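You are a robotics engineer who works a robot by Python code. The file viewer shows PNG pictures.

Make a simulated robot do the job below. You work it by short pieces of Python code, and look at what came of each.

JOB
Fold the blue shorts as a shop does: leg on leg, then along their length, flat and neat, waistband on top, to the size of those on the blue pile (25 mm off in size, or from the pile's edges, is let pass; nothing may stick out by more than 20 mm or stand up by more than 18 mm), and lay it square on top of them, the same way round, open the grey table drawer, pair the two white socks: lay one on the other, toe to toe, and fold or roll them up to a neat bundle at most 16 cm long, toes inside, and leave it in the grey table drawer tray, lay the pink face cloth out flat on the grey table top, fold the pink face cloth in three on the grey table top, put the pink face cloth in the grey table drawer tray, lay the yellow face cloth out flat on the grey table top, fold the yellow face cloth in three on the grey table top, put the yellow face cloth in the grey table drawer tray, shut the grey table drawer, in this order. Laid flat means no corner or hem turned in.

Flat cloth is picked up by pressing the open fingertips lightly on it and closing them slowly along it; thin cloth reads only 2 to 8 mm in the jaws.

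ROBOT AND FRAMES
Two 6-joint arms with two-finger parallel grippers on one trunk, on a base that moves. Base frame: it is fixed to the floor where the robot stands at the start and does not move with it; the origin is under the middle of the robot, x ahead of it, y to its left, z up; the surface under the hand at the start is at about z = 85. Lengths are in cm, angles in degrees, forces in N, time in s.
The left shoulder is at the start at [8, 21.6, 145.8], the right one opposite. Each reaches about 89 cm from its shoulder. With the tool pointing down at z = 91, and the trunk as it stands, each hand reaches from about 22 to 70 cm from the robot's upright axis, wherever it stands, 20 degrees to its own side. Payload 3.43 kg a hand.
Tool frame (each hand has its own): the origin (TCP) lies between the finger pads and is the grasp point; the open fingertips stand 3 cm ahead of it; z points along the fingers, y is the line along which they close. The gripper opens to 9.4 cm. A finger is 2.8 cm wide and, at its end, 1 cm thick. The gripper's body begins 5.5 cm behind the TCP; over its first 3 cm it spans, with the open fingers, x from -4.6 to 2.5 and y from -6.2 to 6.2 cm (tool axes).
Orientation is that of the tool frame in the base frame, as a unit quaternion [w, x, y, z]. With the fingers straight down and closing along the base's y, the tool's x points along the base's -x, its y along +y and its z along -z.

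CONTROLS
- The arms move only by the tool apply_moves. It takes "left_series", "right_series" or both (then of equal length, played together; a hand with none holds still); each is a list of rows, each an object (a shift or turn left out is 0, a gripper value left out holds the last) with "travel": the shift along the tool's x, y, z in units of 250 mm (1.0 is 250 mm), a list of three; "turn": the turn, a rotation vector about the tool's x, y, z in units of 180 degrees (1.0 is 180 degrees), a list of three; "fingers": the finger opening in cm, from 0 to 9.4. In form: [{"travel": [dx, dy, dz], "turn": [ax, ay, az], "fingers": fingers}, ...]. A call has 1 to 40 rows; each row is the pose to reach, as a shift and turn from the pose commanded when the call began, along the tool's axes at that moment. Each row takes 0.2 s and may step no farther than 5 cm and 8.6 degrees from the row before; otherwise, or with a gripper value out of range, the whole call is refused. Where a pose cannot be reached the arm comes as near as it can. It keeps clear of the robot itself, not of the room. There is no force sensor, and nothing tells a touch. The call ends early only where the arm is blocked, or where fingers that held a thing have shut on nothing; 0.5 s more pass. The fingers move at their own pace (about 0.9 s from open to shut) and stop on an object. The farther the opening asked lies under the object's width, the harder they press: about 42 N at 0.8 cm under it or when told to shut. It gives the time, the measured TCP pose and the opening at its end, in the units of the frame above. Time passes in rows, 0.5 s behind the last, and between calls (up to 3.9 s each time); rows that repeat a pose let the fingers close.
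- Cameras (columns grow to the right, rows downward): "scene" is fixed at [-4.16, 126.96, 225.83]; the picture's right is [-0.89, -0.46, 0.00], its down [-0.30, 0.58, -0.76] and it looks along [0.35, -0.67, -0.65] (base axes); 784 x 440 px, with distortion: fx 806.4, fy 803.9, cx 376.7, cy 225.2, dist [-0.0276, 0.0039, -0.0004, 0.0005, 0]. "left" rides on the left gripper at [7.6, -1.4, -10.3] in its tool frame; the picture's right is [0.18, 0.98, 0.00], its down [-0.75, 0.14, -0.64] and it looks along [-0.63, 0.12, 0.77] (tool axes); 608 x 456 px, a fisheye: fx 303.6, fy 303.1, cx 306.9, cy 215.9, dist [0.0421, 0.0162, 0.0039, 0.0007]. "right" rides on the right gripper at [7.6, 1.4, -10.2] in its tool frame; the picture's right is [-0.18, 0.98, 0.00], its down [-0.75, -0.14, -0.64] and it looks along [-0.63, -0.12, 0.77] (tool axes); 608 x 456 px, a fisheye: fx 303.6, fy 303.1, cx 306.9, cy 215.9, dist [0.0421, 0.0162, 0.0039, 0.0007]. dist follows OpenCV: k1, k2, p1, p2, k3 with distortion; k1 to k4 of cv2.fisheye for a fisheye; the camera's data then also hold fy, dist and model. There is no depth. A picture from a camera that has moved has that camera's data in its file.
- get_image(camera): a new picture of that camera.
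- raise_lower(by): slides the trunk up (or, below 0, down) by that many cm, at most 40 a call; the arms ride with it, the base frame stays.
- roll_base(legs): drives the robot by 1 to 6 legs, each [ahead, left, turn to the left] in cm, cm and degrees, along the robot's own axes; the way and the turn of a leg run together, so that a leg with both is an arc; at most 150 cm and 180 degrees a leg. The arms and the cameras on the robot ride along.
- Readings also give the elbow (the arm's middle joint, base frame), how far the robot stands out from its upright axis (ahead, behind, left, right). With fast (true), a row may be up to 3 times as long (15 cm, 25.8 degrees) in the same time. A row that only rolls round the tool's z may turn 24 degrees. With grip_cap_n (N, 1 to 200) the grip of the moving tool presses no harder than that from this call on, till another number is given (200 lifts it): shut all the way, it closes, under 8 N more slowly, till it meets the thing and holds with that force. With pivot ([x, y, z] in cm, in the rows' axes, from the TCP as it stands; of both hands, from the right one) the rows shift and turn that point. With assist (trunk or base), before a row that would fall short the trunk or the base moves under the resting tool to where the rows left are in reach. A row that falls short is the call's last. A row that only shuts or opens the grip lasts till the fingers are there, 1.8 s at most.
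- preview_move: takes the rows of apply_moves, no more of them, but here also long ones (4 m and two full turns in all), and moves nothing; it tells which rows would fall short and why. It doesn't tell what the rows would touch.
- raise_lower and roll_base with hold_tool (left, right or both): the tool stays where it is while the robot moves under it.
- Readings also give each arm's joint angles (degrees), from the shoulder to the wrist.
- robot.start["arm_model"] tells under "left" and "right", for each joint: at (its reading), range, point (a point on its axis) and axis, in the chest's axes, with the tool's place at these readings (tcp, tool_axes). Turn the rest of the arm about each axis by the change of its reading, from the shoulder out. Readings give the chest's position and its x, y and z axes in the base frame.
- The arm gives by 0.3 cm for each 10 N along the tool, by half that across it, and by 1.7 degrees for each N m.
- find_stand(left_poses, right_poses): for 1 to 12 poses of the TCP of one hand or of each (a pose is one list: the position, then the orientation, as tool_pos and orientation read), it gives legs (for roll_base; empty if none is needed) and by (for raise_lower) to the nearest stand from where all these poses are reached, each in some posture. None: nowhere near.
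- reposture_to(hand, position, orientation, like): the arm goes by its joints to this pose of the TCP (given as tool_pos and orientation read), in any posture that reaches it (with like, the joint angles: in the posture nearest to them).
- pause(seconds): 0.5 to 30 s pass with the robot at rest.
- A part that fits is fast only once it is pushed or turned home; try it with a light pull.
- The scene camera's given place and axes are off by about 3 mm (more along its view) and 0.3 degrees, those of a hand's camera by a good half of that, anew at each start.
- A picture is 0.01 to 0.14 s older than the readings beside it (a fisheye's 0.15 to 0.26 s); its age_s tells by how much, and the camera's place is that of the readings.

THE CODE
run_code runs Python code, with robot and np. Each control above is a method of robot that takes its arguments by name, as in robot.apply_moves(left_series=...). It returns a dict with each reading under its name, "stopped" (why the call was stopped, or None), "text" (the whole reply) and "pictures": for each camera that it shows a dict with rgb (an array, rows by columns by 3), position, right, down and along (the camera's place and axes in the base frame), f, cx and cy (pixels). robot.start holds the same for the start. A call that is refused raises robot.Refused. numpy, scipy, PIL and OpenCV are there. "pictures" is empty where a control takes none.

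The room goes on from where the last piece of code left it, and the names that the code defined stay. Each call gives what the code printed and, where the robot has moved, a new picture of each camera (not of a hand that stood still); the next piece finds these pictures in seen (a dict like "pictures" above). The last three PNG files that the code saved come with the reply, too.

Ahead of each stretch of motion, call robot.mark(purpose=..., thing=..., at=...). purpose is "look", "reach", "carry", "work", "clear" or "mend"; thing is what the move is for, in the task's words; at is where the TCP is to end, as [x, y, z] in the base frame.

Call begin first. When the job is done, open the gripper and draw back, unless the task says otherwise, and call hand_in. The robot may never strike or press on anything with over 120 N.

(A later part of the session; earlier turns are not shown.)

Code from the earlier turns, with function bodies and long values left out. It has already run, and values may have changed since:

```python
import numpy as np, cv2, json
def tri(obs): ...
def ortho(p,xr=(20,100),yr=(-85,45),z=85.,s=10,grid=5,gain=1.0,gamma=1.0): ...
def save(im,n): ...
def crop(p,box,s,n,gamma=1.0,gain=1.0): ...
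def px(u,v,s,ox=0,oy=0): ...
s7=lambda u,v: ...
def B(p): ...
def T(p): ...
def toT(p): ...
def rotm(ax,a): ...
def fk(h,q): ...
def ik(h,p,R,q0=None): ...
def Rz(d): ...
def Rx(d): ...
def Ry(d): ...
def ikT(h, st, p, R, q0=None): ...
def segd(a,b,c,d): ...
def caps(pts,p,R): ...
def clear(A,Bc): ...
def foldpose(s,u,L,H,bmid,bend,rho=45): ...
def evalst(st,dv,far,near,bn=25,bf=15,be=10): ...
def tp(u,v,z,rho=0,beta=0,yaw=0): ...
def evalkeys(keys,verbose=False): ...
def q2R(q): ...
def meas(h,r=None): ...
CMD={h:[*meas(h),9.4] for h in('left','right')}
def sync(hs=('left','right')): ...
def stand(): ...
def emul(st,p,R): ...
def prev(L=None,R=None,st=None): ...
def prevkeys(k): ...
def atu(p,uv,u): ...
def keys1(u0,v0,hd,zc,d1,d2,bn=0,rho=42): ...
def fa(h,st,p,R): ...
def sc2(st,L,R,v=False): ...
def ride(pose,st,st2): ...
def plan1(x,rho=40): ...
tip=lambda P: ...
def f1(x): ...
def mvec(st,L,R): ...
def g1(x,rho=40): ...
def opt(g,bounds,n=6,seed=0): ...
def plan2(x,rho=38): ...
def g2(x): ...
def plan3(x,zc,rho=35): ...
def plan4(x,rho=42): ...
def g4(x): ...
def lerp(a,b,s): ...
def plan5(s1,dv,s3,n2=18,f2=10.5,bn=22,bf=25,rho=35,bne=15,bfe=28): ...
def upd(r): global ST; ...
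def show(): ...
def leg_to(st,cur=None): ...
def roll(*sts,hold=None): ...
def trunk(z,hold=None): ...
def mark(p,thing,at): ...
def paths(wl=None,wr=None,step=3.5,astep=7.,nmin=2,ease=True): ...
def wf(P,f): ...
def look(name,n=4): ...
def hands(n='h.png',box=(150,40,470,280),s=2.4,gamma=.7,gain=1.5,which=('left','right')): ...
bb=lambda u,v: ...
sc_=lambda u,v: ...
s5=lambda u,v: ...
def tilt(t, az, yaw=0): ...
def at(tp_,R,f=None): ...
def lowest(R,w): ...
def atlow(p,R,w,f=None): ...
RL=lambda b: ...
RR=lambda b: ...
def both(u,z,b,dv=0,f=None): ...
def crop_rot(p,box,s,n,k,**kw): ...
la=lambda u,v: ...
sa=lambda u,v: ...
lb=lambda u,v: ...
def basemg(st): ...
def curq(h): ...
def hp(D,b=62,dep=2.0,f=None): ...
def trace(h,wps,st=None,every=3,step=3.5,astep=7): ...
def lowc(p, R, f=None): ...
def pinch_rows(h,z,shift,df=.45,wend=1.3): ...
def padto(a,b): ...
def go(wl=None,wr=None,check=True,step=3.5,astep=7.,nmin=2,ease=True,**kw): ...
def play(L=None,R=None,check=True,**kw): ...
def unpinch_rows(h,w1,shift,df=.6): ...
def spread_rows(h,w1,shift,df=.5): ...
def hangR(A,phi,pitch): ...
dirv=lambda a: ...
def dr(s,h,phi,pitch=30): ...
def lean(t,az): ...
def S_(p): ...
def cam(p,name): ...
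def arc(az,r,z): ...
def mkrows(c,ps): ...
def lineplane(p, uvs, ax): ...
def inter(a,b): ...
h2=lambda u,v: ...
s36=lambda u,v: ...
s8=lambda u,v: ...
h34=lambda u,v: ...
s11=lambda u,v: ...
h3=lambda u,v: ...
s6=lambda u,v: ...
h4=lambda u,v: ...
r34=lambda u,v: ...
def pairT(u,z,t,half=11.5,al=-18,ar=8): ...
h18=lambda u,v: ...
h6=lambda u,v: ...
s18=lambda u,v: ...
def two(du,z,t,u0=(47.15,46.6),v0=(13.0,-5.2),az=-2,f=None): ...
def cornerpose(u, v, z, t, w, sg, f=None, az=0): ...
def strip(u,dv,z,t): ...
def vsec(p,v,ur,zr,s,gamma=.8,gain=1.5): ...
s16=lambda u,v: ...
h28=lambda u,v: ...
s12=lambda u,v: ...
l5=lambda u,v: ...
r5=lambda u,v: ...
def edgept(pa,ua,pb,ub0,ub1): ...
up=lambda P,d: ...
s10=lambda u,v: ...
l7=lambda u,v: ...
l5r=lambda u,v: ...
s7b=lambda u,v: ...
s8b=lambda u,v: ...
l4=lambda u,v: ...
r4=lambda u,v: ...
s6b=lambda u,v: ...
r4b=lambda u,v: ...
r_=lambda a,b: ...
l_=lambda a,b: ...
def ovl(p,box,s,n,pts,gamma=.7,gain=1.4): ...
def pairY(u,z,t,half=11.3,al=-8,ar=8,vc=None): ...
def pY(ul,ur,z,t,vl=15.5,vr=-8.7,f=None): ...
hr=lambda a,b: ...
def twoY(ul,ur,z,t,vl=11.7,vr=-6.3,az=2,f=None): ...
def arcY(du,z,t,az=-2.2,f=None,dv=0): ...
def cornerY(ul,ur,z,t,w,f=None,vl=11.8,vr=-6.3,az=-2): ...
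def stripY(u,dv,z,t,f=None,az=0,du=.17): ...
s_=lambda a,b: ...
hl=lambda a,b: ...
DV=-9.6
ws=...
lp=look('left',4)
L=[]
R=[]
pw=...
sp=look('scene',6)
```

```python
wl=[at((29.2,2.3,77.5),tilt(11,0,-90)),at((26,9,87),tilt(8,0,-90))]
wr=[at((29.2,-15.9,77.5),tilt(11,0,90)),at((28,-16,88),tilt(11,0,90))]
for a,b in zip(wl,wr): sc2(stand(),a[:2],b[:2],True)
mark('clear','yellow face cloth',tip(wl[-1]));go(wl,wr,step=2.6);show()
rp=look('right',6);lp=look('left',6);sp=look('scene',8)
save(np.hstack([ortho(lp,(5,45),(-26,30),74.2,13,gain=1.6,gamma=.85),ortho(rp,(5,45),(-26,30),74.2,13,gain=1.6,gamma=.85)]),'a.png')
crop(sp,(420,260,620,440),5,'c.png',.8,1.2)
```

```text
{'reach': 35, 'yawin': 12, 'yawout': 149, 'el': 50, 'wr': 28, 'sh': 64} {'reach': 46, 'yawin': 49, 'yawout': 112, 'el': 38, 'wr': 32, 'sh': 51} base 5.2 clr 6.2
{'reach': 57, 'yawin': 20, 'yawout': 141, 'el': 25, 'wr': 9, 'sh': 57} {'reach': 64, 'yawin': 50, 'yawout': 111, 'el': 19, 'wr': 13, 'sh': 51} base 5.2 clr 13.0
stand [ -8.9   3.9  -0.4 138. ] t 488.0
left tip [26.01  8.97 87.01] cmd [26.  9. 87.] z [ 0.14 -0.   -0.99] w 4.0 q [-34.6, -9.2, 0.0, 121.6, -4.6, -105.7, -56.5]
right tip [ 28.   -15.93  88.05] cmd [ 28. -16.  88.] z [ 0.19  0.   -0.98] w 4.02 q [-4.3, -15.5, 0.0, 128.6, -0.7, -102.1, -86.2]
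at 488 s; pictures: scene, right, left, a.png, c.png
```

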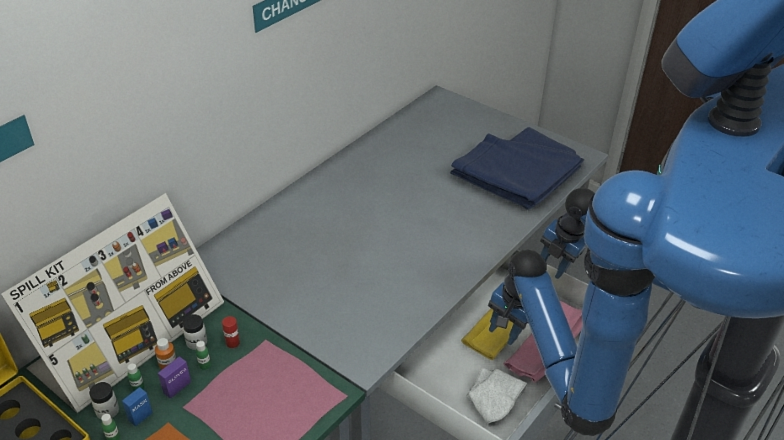

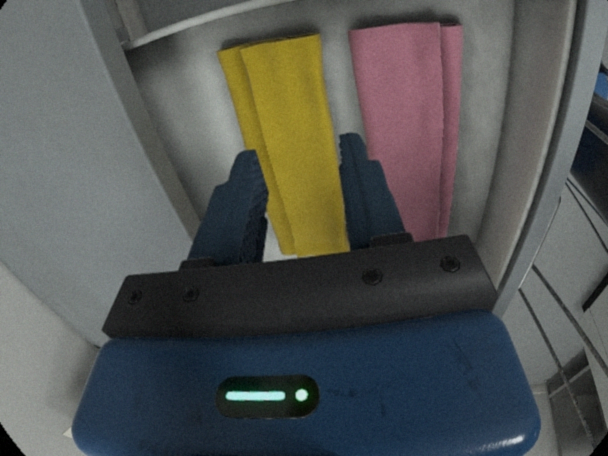

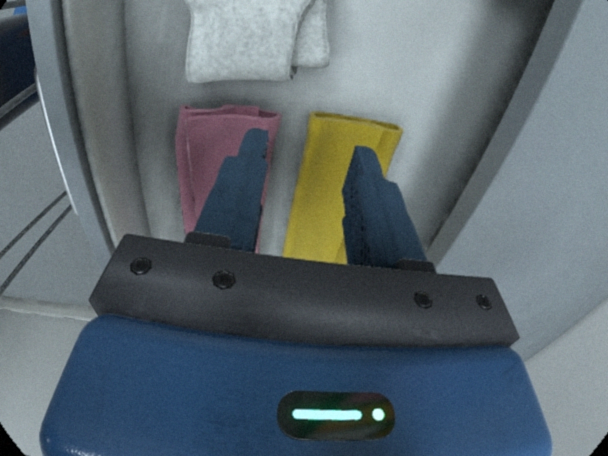

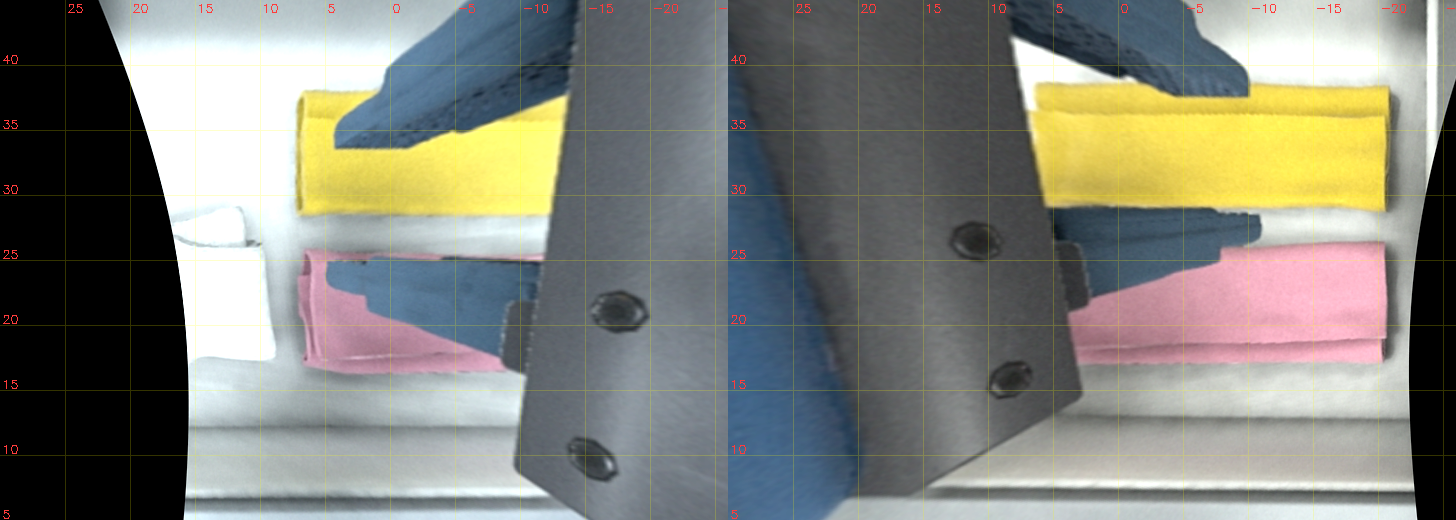

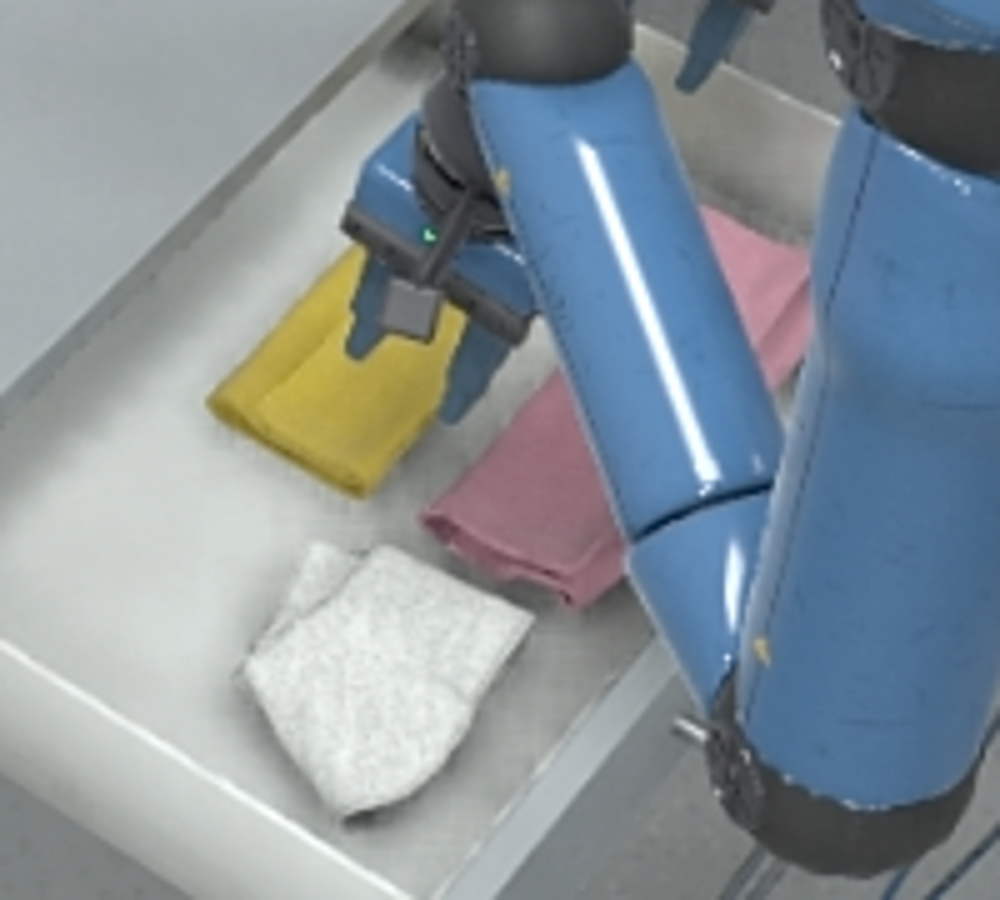

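```python
save(np.hstack([ortho(lp,(0,20),(-30,32),82.5,12,gain=1.6,gamma=.85),ortho(rp,(0,20),(-30,32),82.5,12,gain=1.6,gamma=.85)]),'a.png')
save(ortho(sp,(-15,25),(-30,40),82.5,14,gain=1.6,gamma=.85),'b.png')
st=stand()
for h,vs,yw in(('left',(14,17,20,24,27),-90),('right',(-8,-12,-16,-20),90)):
    for v in vs:
        out=[]
        for t in(-10,-5,0,5,10):
            P=at((4.6,v,79),tilt(t,0,yw));m,_=fa(h,st,*P[:2]);k=min(m,key=m.get);out.append('%d:%s%d'%(t,k,round(m[k])))
        print(h,v,out)
```

```text
left 14 ['-10:yawin4', '-5:yawin-3', '0:yawin-10', '5:yawin-19', '10:yawin-29']
left 17 ['-10:yawin13', '-5:yawin6', '0:yawin-3', '5:yawin-14', '10:yawin-27']
left 20 ['-10:wr20', '-5:yawin18', '0:yawin9', '5:yawin-4', '10:yawin-22']
left 24 ['-10:el20', '-5:el18', '0:sh17', '5:sh13', '10:yawin7']
left 27 ['-10:el20', '-5:el18', '0:sh17', '5:sh14', '10:sh11']
right -8 ['-10:yawin9', '-5:yawin2', '0:yawin-6', '5:yawin-16', '10:yawin-27']
right -12 ['-10:wr20', '-5:yawin17', '0:yawin8', '5:yawin-4', '10:yawin-21']
right -16 ['-10:el20', '-5:el18', '0:sh17', '5:sh14', '10:yawin5']
right -20 ['-10:wr20', '-5:el19', '0:sh18', '5:sh14', '10:sh12']
at 488 s; pictures: a.png, b.png
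```

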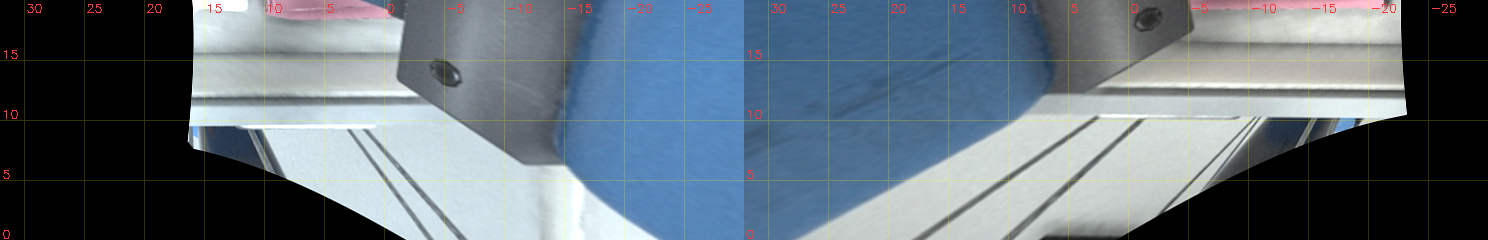

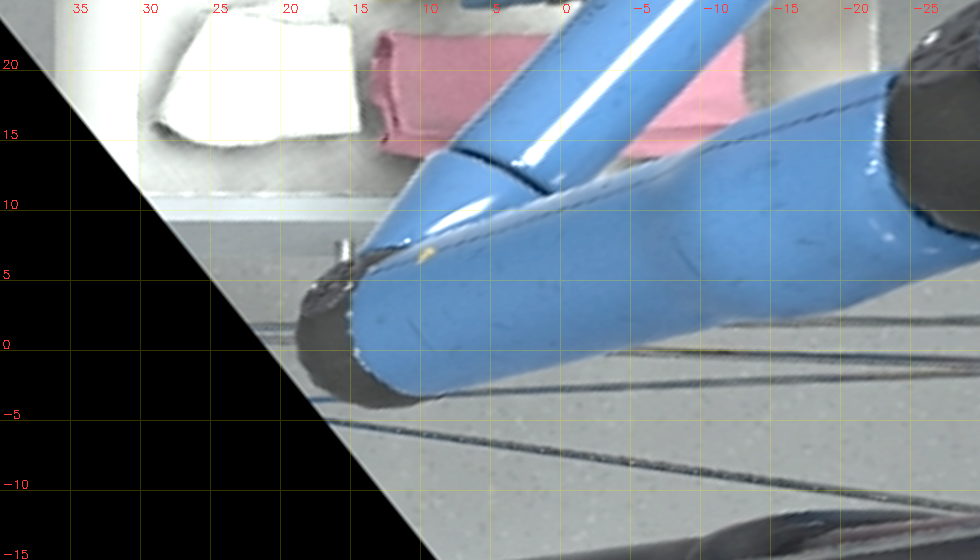

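```python
DOPEN=32.5
def pushP(u,z,t,v=26.5): return at(np.array([u,v,z])-3.0*np.array([np.cos(np.radians(t)),0,np.sin(np.radians(t))]),tilt(t,0,-90))
wl=[at((15.5,21.5,87.2),tilt(5,0,-90)),at((6.6,26.3,85.6),tilt(3,0,-90)),pushP(8.2,82.5,3),pushP(8.2,79.2,4)]
for a in wl: sc2(stand(),a[:2],CMD['right'][:2],True)
L,_=paths(wl,None,step=3.0);t=prev(L,None);print(t)
print(np.array([tip(x) for x in L]).round(1).T)
if 'short' not in t:
    mark('reach','grey table drawer',tip(wl[-1]));play(L,None);show()
    lp=look('left',3);crop(lp,(100,0,608,330),2,'a.png',.8,1.4)
```

```text
{'reach': 75, 'yawin': 39, 'yawout': 122, 'el': 8, 'wr': 14, 'sh': 33} {'reach': 64, 'yawin': 50, 'yawout': 111, 'el': 19, 'wr': 13, 'sh': 51} base 5.5 clr 26.8
{'reach': 78, 'yawin': 63, 'yawout': 98, 'el': 5, 'wr': 27, 'sh': 15} {'reach': 64, 'yawin': 50, 'yawout': 111, 'el': 19, 'wr': 13, 'sh': 51} base 5.5 clr 29.5
{'reach': 72, 'yawin': 68, 'yawout': 93, 'el': 11, 'wr': 34, 'sh': 14} {'reach': 64, 'yawin': 50, 'yawout': 111, 'el': 19, 'wr': 13, 'sh': 51} base 5.5 clr 28.6
{'reach': 65, 'yawin': 69, 'yawout': 92, 'el': 17, 'wr': 40, 'sh': 15} {'reach': 64, 'yawin': 50, 'yawout': 111, 'el': 19, 'wr': 13, 'sh': 51} base 5.5 clr 28.2
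left hand would fall short: row 11, 12, 13 (row 11: the arm would meet the robot's body; short by 1.2 cm and 0.0 degrees; no clear posture reaches the last pose from here; it does with the base -7.1 cm ahead and 7.1 to the left; it does with the tool turned by [3.0, 15.0, 0.0] degrees about the base axes; with assist the robot looks for a place from which the rows are in reach)
[[25.1 24.  22.7 21.  18.9 16.5 13.7 10.3  7.6  6.   5.2  5.2  5.2]
 [10.6 12.3 14.2 16.3 18.5 20.7 22.8 24.7 26.  26.4 26.5 26.5 26.5]
 [87.1 87.1 87.2 87.2 87.2 87.2 87.1 86.7 86.1 85.  82.6 80.7 79. ]]
at 488 s; pictures: scene
```

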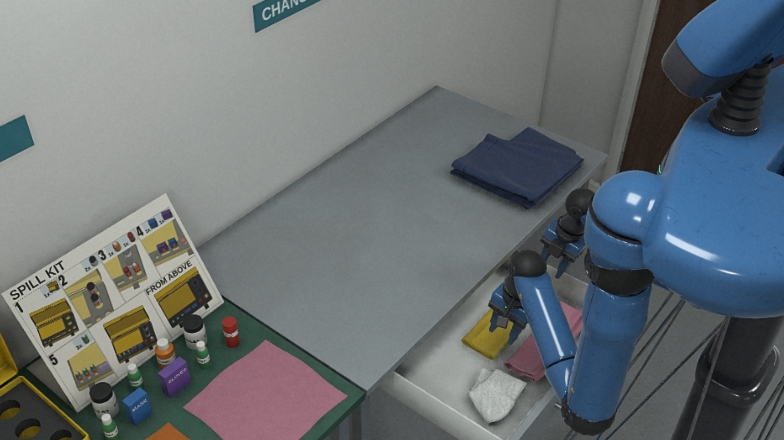

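```python
for v in (25,24,23,22):
    for t0 in (4,0):
        wl=[at((15.5,v-4,87.2),tilt(5,0,-90)),at((6.6,v-.2,85.6),tilt(min(t0,2),0,-90)),pushP(8.2,82.5,min(t0,3),v),pushP(8.2,79.2,t0,v)]
        w2=[pushP(10,79,7,v),pushP(18,79,15,v),pushP(28,78.7,30,v),pushP(38,78.5,43,v),pushP(42.1,78.5,47,v)]
        L,_=paths(wl+w2,None,step=3.0);tx=prev(L,None)
        m=[min(fa('left',stand(),*x[:2])[0].values()) for x in L];q=[fa('left',stand(),*x[:2])[0]['yawin']-54 for x in L]
        print(v,t0,round(min(m)),np.round(q).astype(int)[6:20],tx[:110])
```

```text
25 4 5 [-19 -16 -12  -8  -5  -4  -5  -3  -2  -2  -1  -1  -1  -1] every row is in reach
25 0 5 [-18 -15 -11  -6  -4  -3  -4  -4  -2  -2  -1  -1  -1  -1] every row is in reach
24 4 5 [-21 -18 -16 -13 -15 -17 -14 -10  -8  -7  -6  -5  -5  -4] every row is in reach
24 0 5 [-21 -19 -16 -13 -12 -13 -14 -13  -9  -7  -6  -6  -5  -5] every row is in reach
23 4 5 [-24 -22 -21 -21 -26 -28 -23 -17 -13 -11 -10  -9  -8  -7] every row is in reach
23 0 5 [-24 -22 -20 -19 -21 -22 -25 -18 -13 -12 -10  -9  -8  -8] every row is in reach
22 4 5 [-27 -26 -26 -28 -35 -37 -30 -23 -18 -16 -14 -13 -12 -11] every row is in reach
22 0 6 [-27 -26 -25 -26 -29 -31 -32 -24 -19 -16 -14 -13 -12 -11] every row is in reach
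at 488 s; pictures: scene
```

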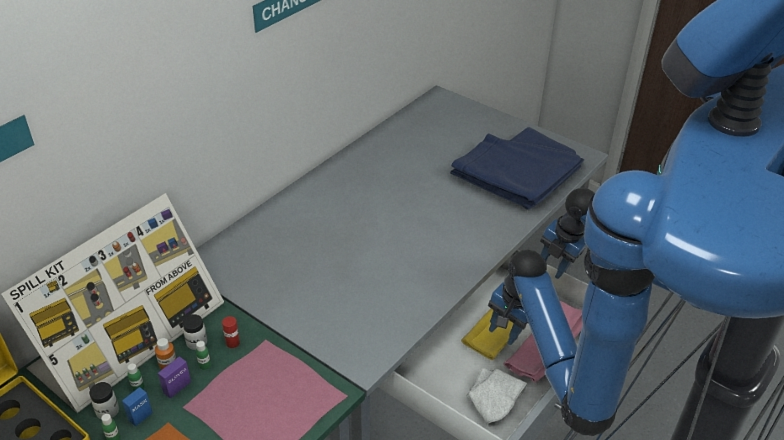

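```python
v=24.3
wl=[at((15.5,v-4,87.2),tilt(5,0,-90)),at((6.4,v-.2,85.6),tilt(2,0,-90)),pushP(8.1,82.5,2,v),pushP(8.2,79.2,3,v)]
mark('reach','grey table drawer',tip(wl[-1]));go(wl,None,step=3.0);show()
lp=look('left',3);crop(lp,(100,0,608,330),2,'a.png',.8,1.4)
```

```text
stand [ -8.9   3.9  -0.4 138. ] t 491.1
left tip [ 5.23 24.28 79.06] cmd [ 5.2  24.3  79.04] z [ 0.05 -0.   -1.  ] w 4.0 q [-12.5, -50.5, 0.0, 129.8, -0.4, -76.6, -77.1]
right tip [ 28.03 -15.93  88.01] cmd [ 28. -16.  88.] z [ 0.19  0.   -0.98] w 4.02 q [-4.3, -15.5, 0.0, 128.5, -0.7, -102.1, -86.1]
at 491 s; pictures: scene, left, a.png
```

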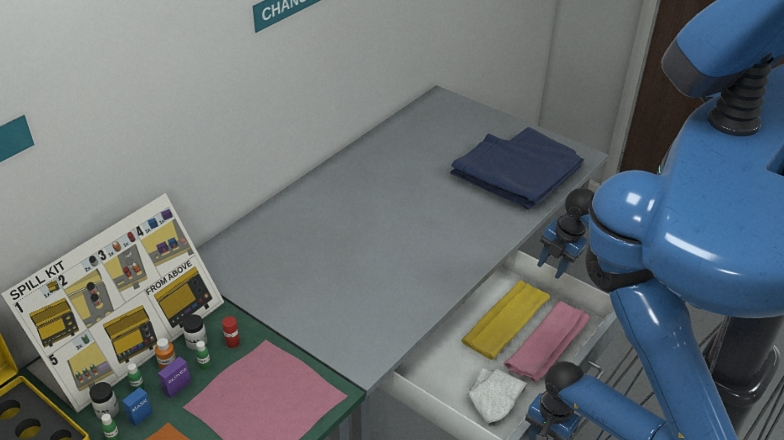

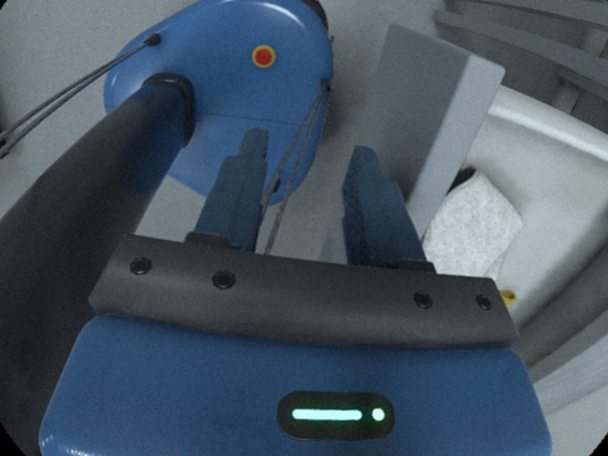

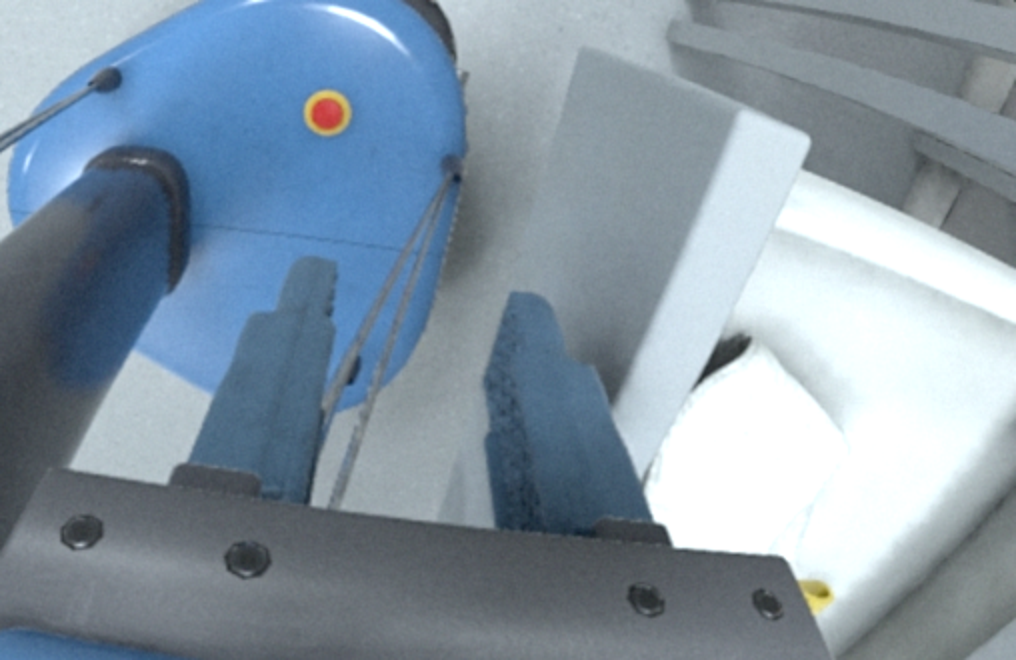

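```python
sp=look('scene',12)
crop(sp,(450,270,610,430),6,'a.png',.8,1.2)
crop(sp,(435,115,600,220),6,'b.png',.6,1.5)
save(ortho(sp,(8,45),(-26,32),74.3,18,gain=1.3,gamma=.85),'c.png')
```

```text
at 491 s; pictures: a.png, b.png, c.png
```

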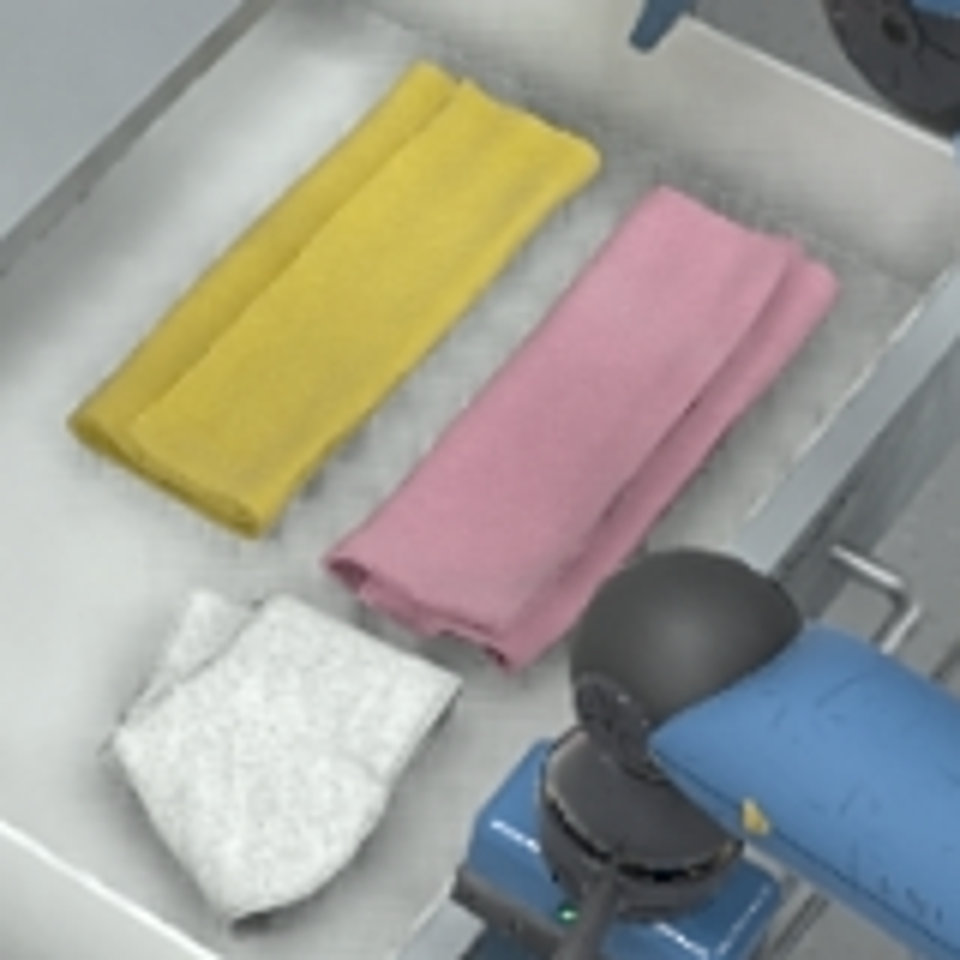

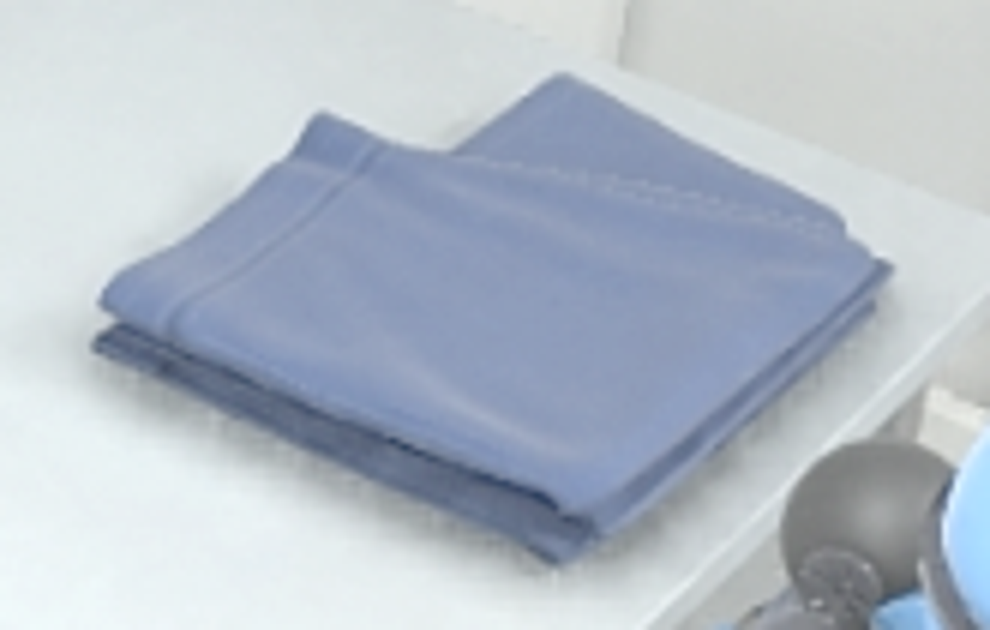

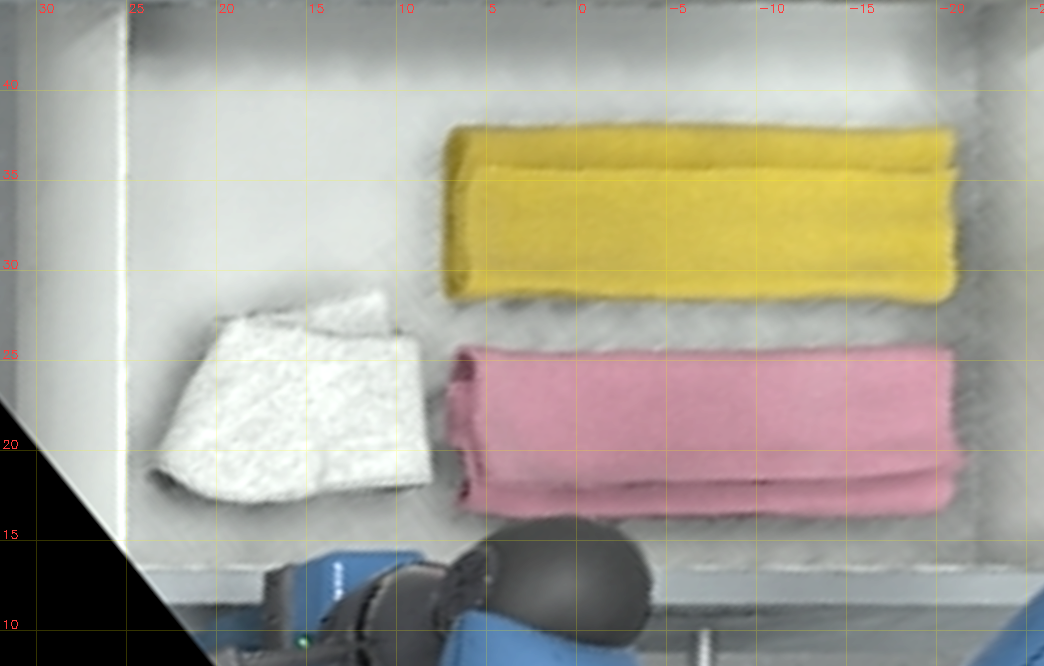

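```python
w2=[pushP(10,79,7,v),pushP(18,79,15,v),pushP(28,78.7,29,v),pushP(38,78.5,42,v),pushP(41.0,78.5,45,v)]
L,_=paths(w2,None,step=2.1)
for u in (41.5,41.85,42.1):
    p_,R_,_f=pushP(u,78.5,45,v);L.append((p_,R_,None))
print(len(L),np.array([tip(x)[0] for x in L]).round(1))
mark('work','grey table drawer',tip(L[-1]));r=play(L,None);print(r['stopped']);show()
sp=look('scene',8);lp=look('left',4);rp=look('right',4)
crop(sp,(340,180,640,440),3.5,'a.png',.8,1.2)
crop(lp,(100,0,608,330),2,'b.png',.8,1.4)
```

```text
21 [ 6.5  7.8  9.2 10.9 12.8 14.8 17.2 19.6 22.1 24.7 27.1 29.4 31.5 33.3 35.  36.4 37.7 38.9 39.4 39.7 40. ]
None
stand [ -8.9   3.9  -0.4 138. ] t 495.5
left tip [39.95 24.25 76.38] cmd [39.98 24.3  76.38] z [ 0.71 -0.   -0.71] w 4.0 q [-2.3, -16.2, 0.0, 96.2, -2.9, -35.0, -85.8]
right tip [ 28.02 -15.95  88.  ] cmd [ 28. -16.  88.] z [ 0.19  0.   -0.98] w 4.02 q [-4.3, -15.5, 0.0, 128.5, -0.7, -102.0, -86.2]
at 496 s; pictures: scene, left, a.png, b.png
```

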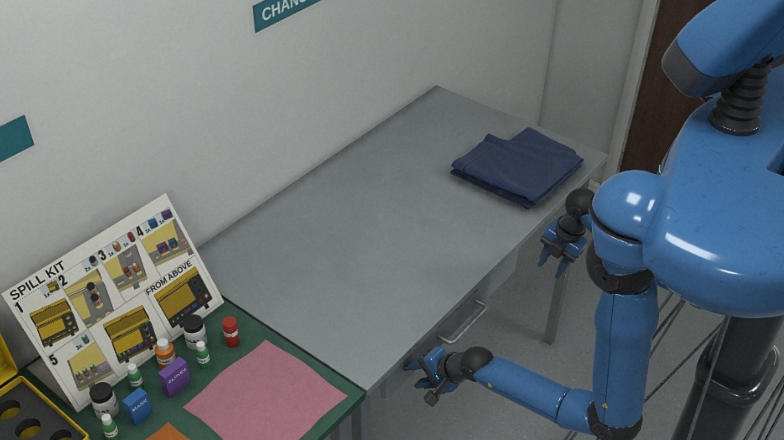

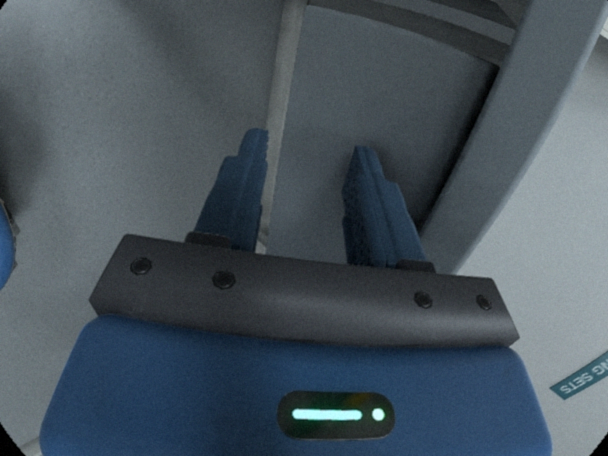

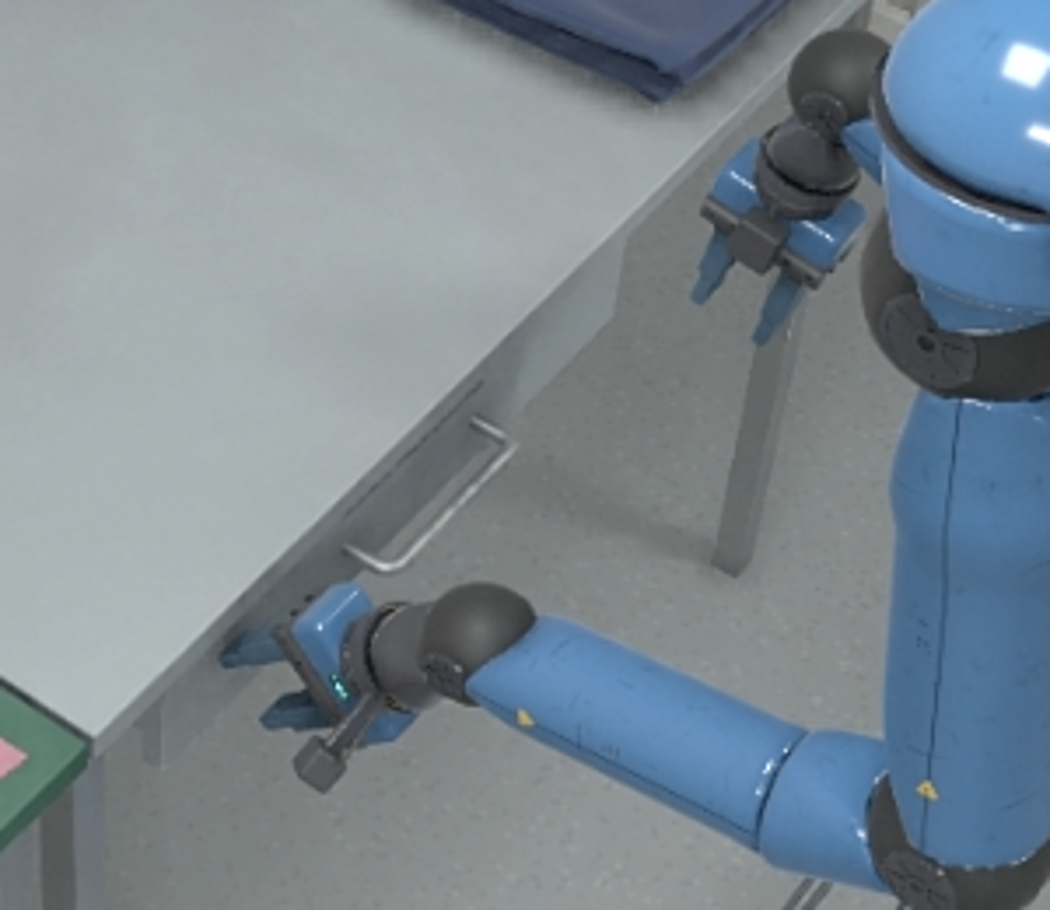

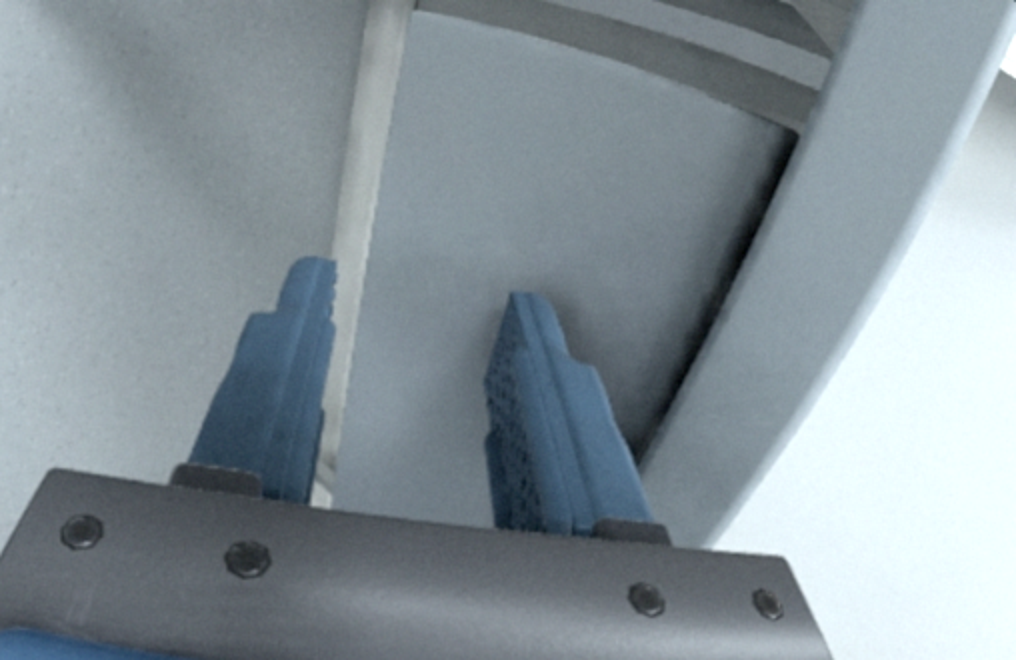

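```python
s0=cam(robot.start['pictures']['scene'],'scene')
sp=look('scene',12)
a=ortho(s0,(33,46),(-10,16),76.45,40,grid=1,gain=1.6);b=ortho(sp,(33,46),(-10,16),76.45,40,grid=1,gain=1.6)
save(np.vstack([a,b]),'a.png')
for p in(s0,sp):
    im=ortho(p,(35,41),(-3,8),76.45,50,grid=0).astype(float).mean((1,2));us=41-np.arange(len(im))/50
    w=np.clip(im-np.median(im),0,None)**2;print((w*us).sum()/w.sum(),us[im.argmax()])
```

```text
38.09603134128489 38.1
38.097154942237964 38.1
at 496 s; pictures: a.png
```

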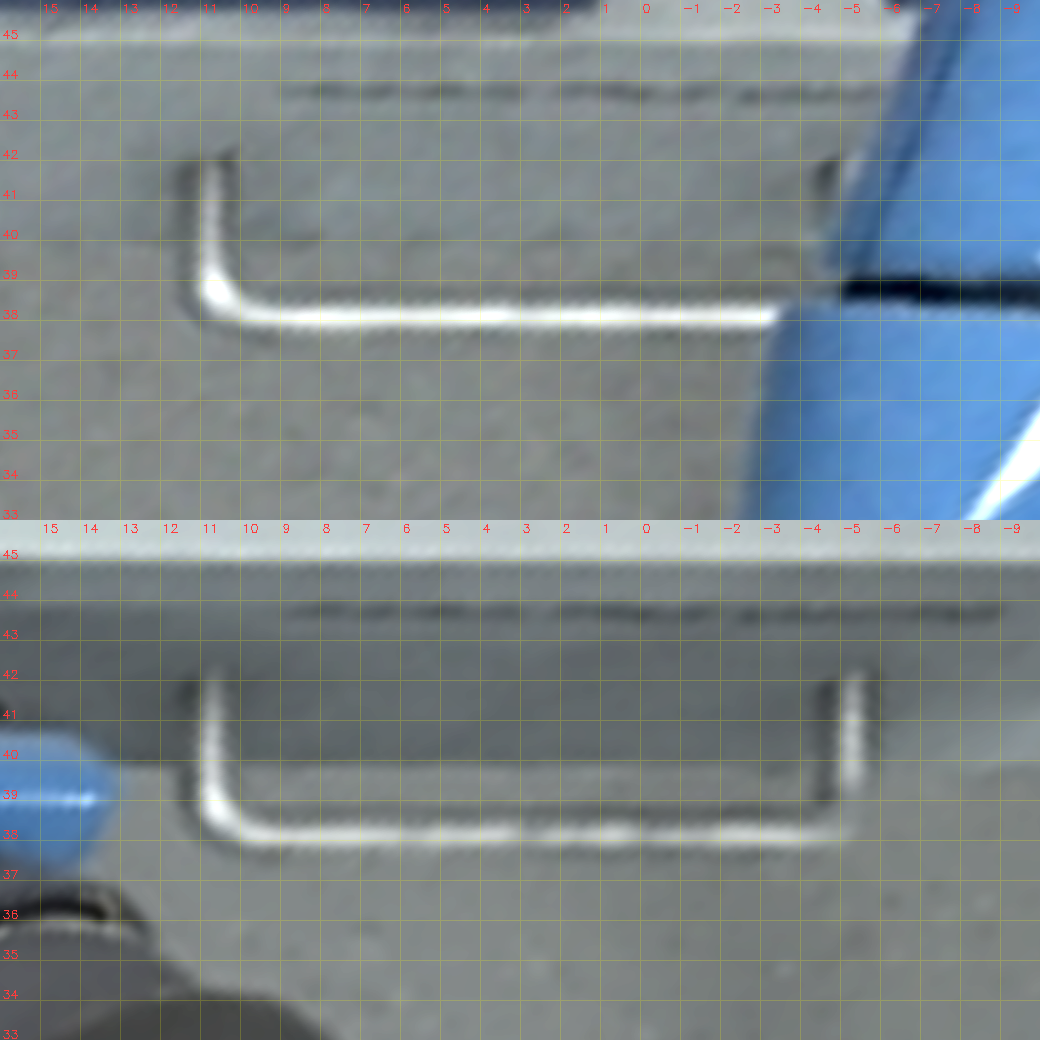

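```python
wl=[at((35.5,24.3,78.5),tilt(40,0,-90),4.0),at((26,24,87),tilt(18,0,-90),8.0)]
wr=[at((27.4,-16,88),tilt(12,0,90),4.0),at((25,-16.3,88),tilt(15,0,90),8.0)]
for a,b in zip(wl,wr): sc2(stand(),a[:2],b[:2],True)
mark('clear','grey table drawer',tip(wl[-1]));go(wl,wr,step=3.0);show()
sp=look('scene',12)
im=ortho(sp,(35,41),(-3,8),76.45,50,grid=0).astype(float).mean((1,2));us=41-np.arange(len(im))/50;print(us[im.argmax()])
save(np.vstack([cv2.resize(s0['rgb'],None,fx=1.5,fy=1.5,interpolation=cv2.INTER_CUBIC),cv2.resize(sp['rgb'],None,fx=1.5,fy=1.5,interpolation=cv2.INTER_CUBIC)]),'a.png')
crop(sp,(435,115,600,220),6,'b.png',.6,1.5)
```

```text
{'reach': 44, 'yawin': 52, 'yawout': 109, 'el': 40, 'wr': 70, 'sh': 44} {'reach': 65, 'yawin': 49, 'yawout': 112, 'el': 17, 'wr': 14, 'sh': 49} base 5.5 clr 28.6
{'reach': 67, 'yawin': 50, 'yawout': 111, 'el': 15, 'wr': 26, 'sh': 41} {'reach': 69, 'yawin': 49, 'yawout': 112, 'el': 13, 'wr': 20, 'sh': 42} base 5.5 clr 28.3
stand [ -8.9   3.9  -0.4 138. ] t 497.4
left tip [25.98 23.97 87.04] cmd [26. 24. 87.] z [ 0.31 -0.   -0.95] w 8.02 q [-3.8, -25.1, 0.0, 132.2, -1.1, -88.8, -85.9]
right tip [ 25.1  -16.3   88.02] cmd [ 25.  -16.3  88. ] z [ 0.25  0.   -0.97] w 7.96 q [-4.2, -23.2, 0.0, 133.5, -0.9, -95.8, -86.3]
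38.1
at 497 s; pictures: scene, right, left, a.png, b.png
```

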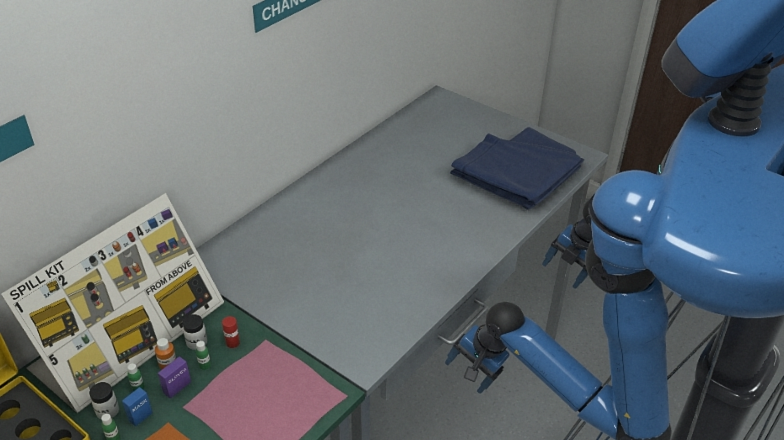

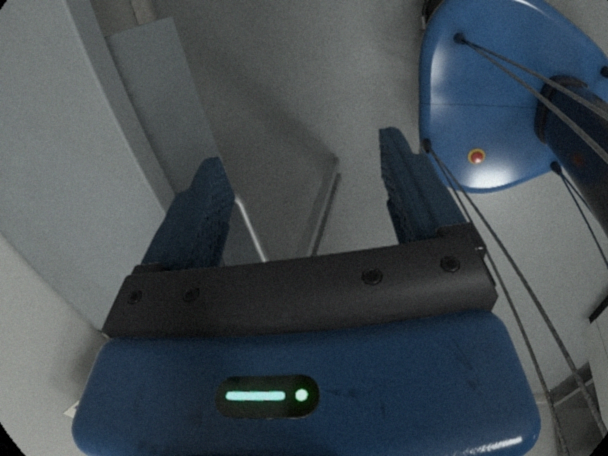

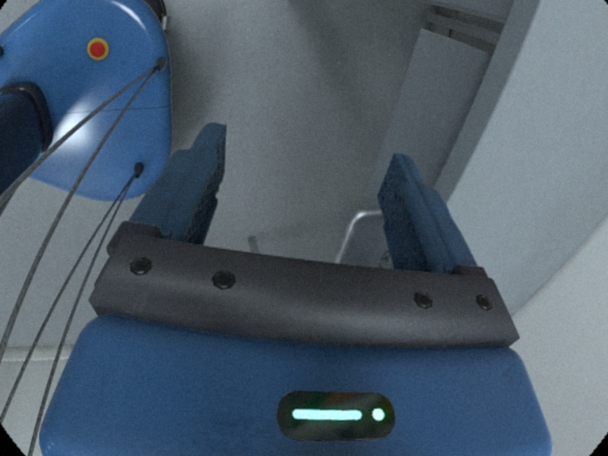

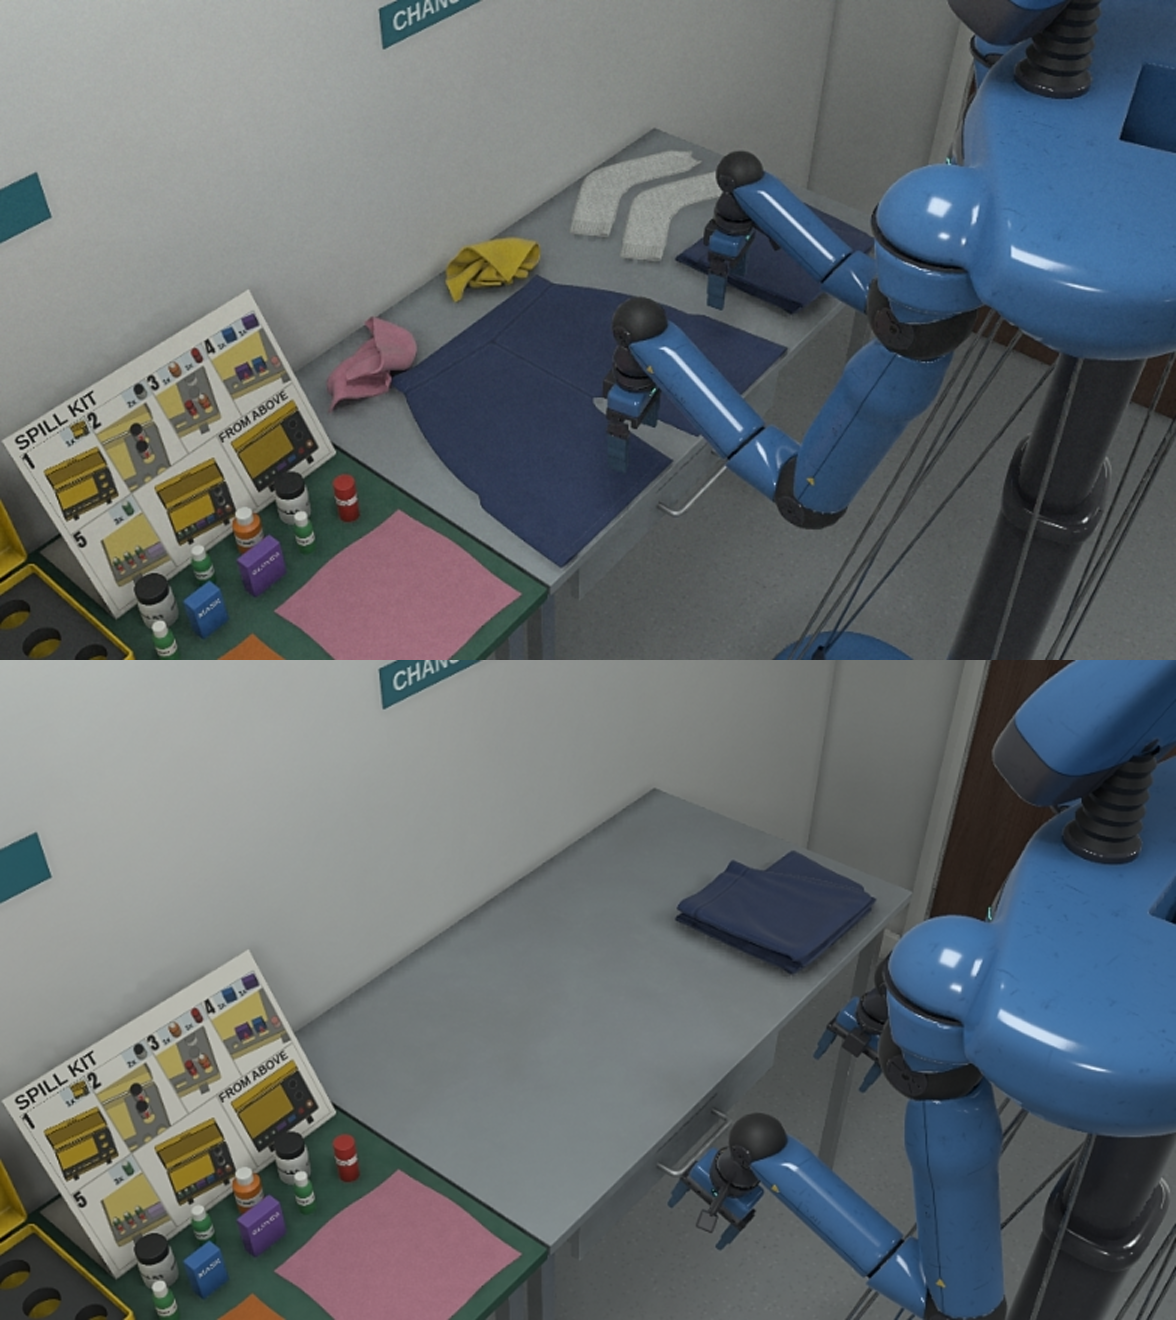

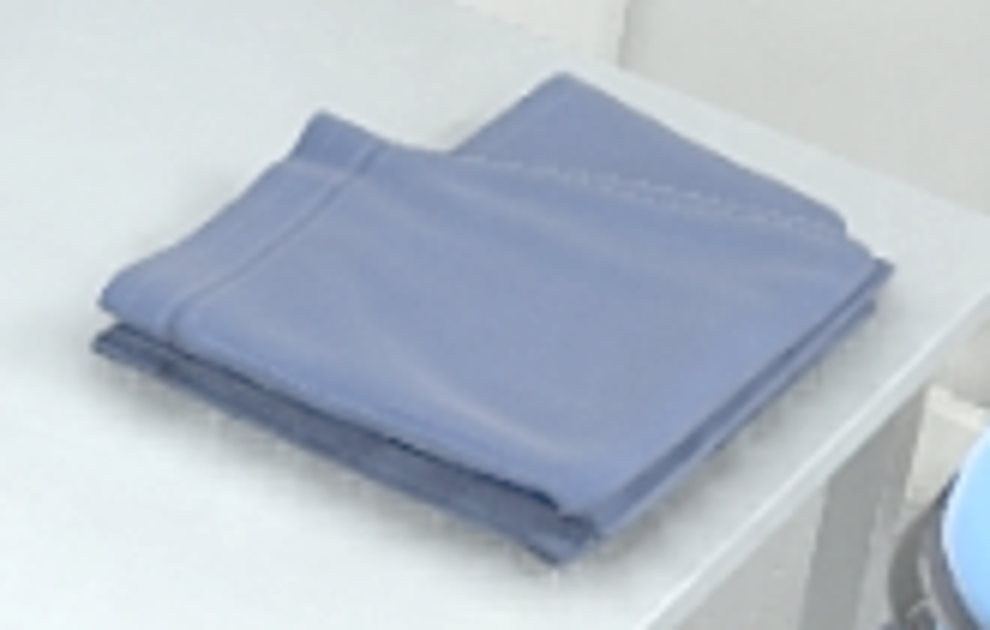

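Request:
hand_in()

```text
Handed in.
```

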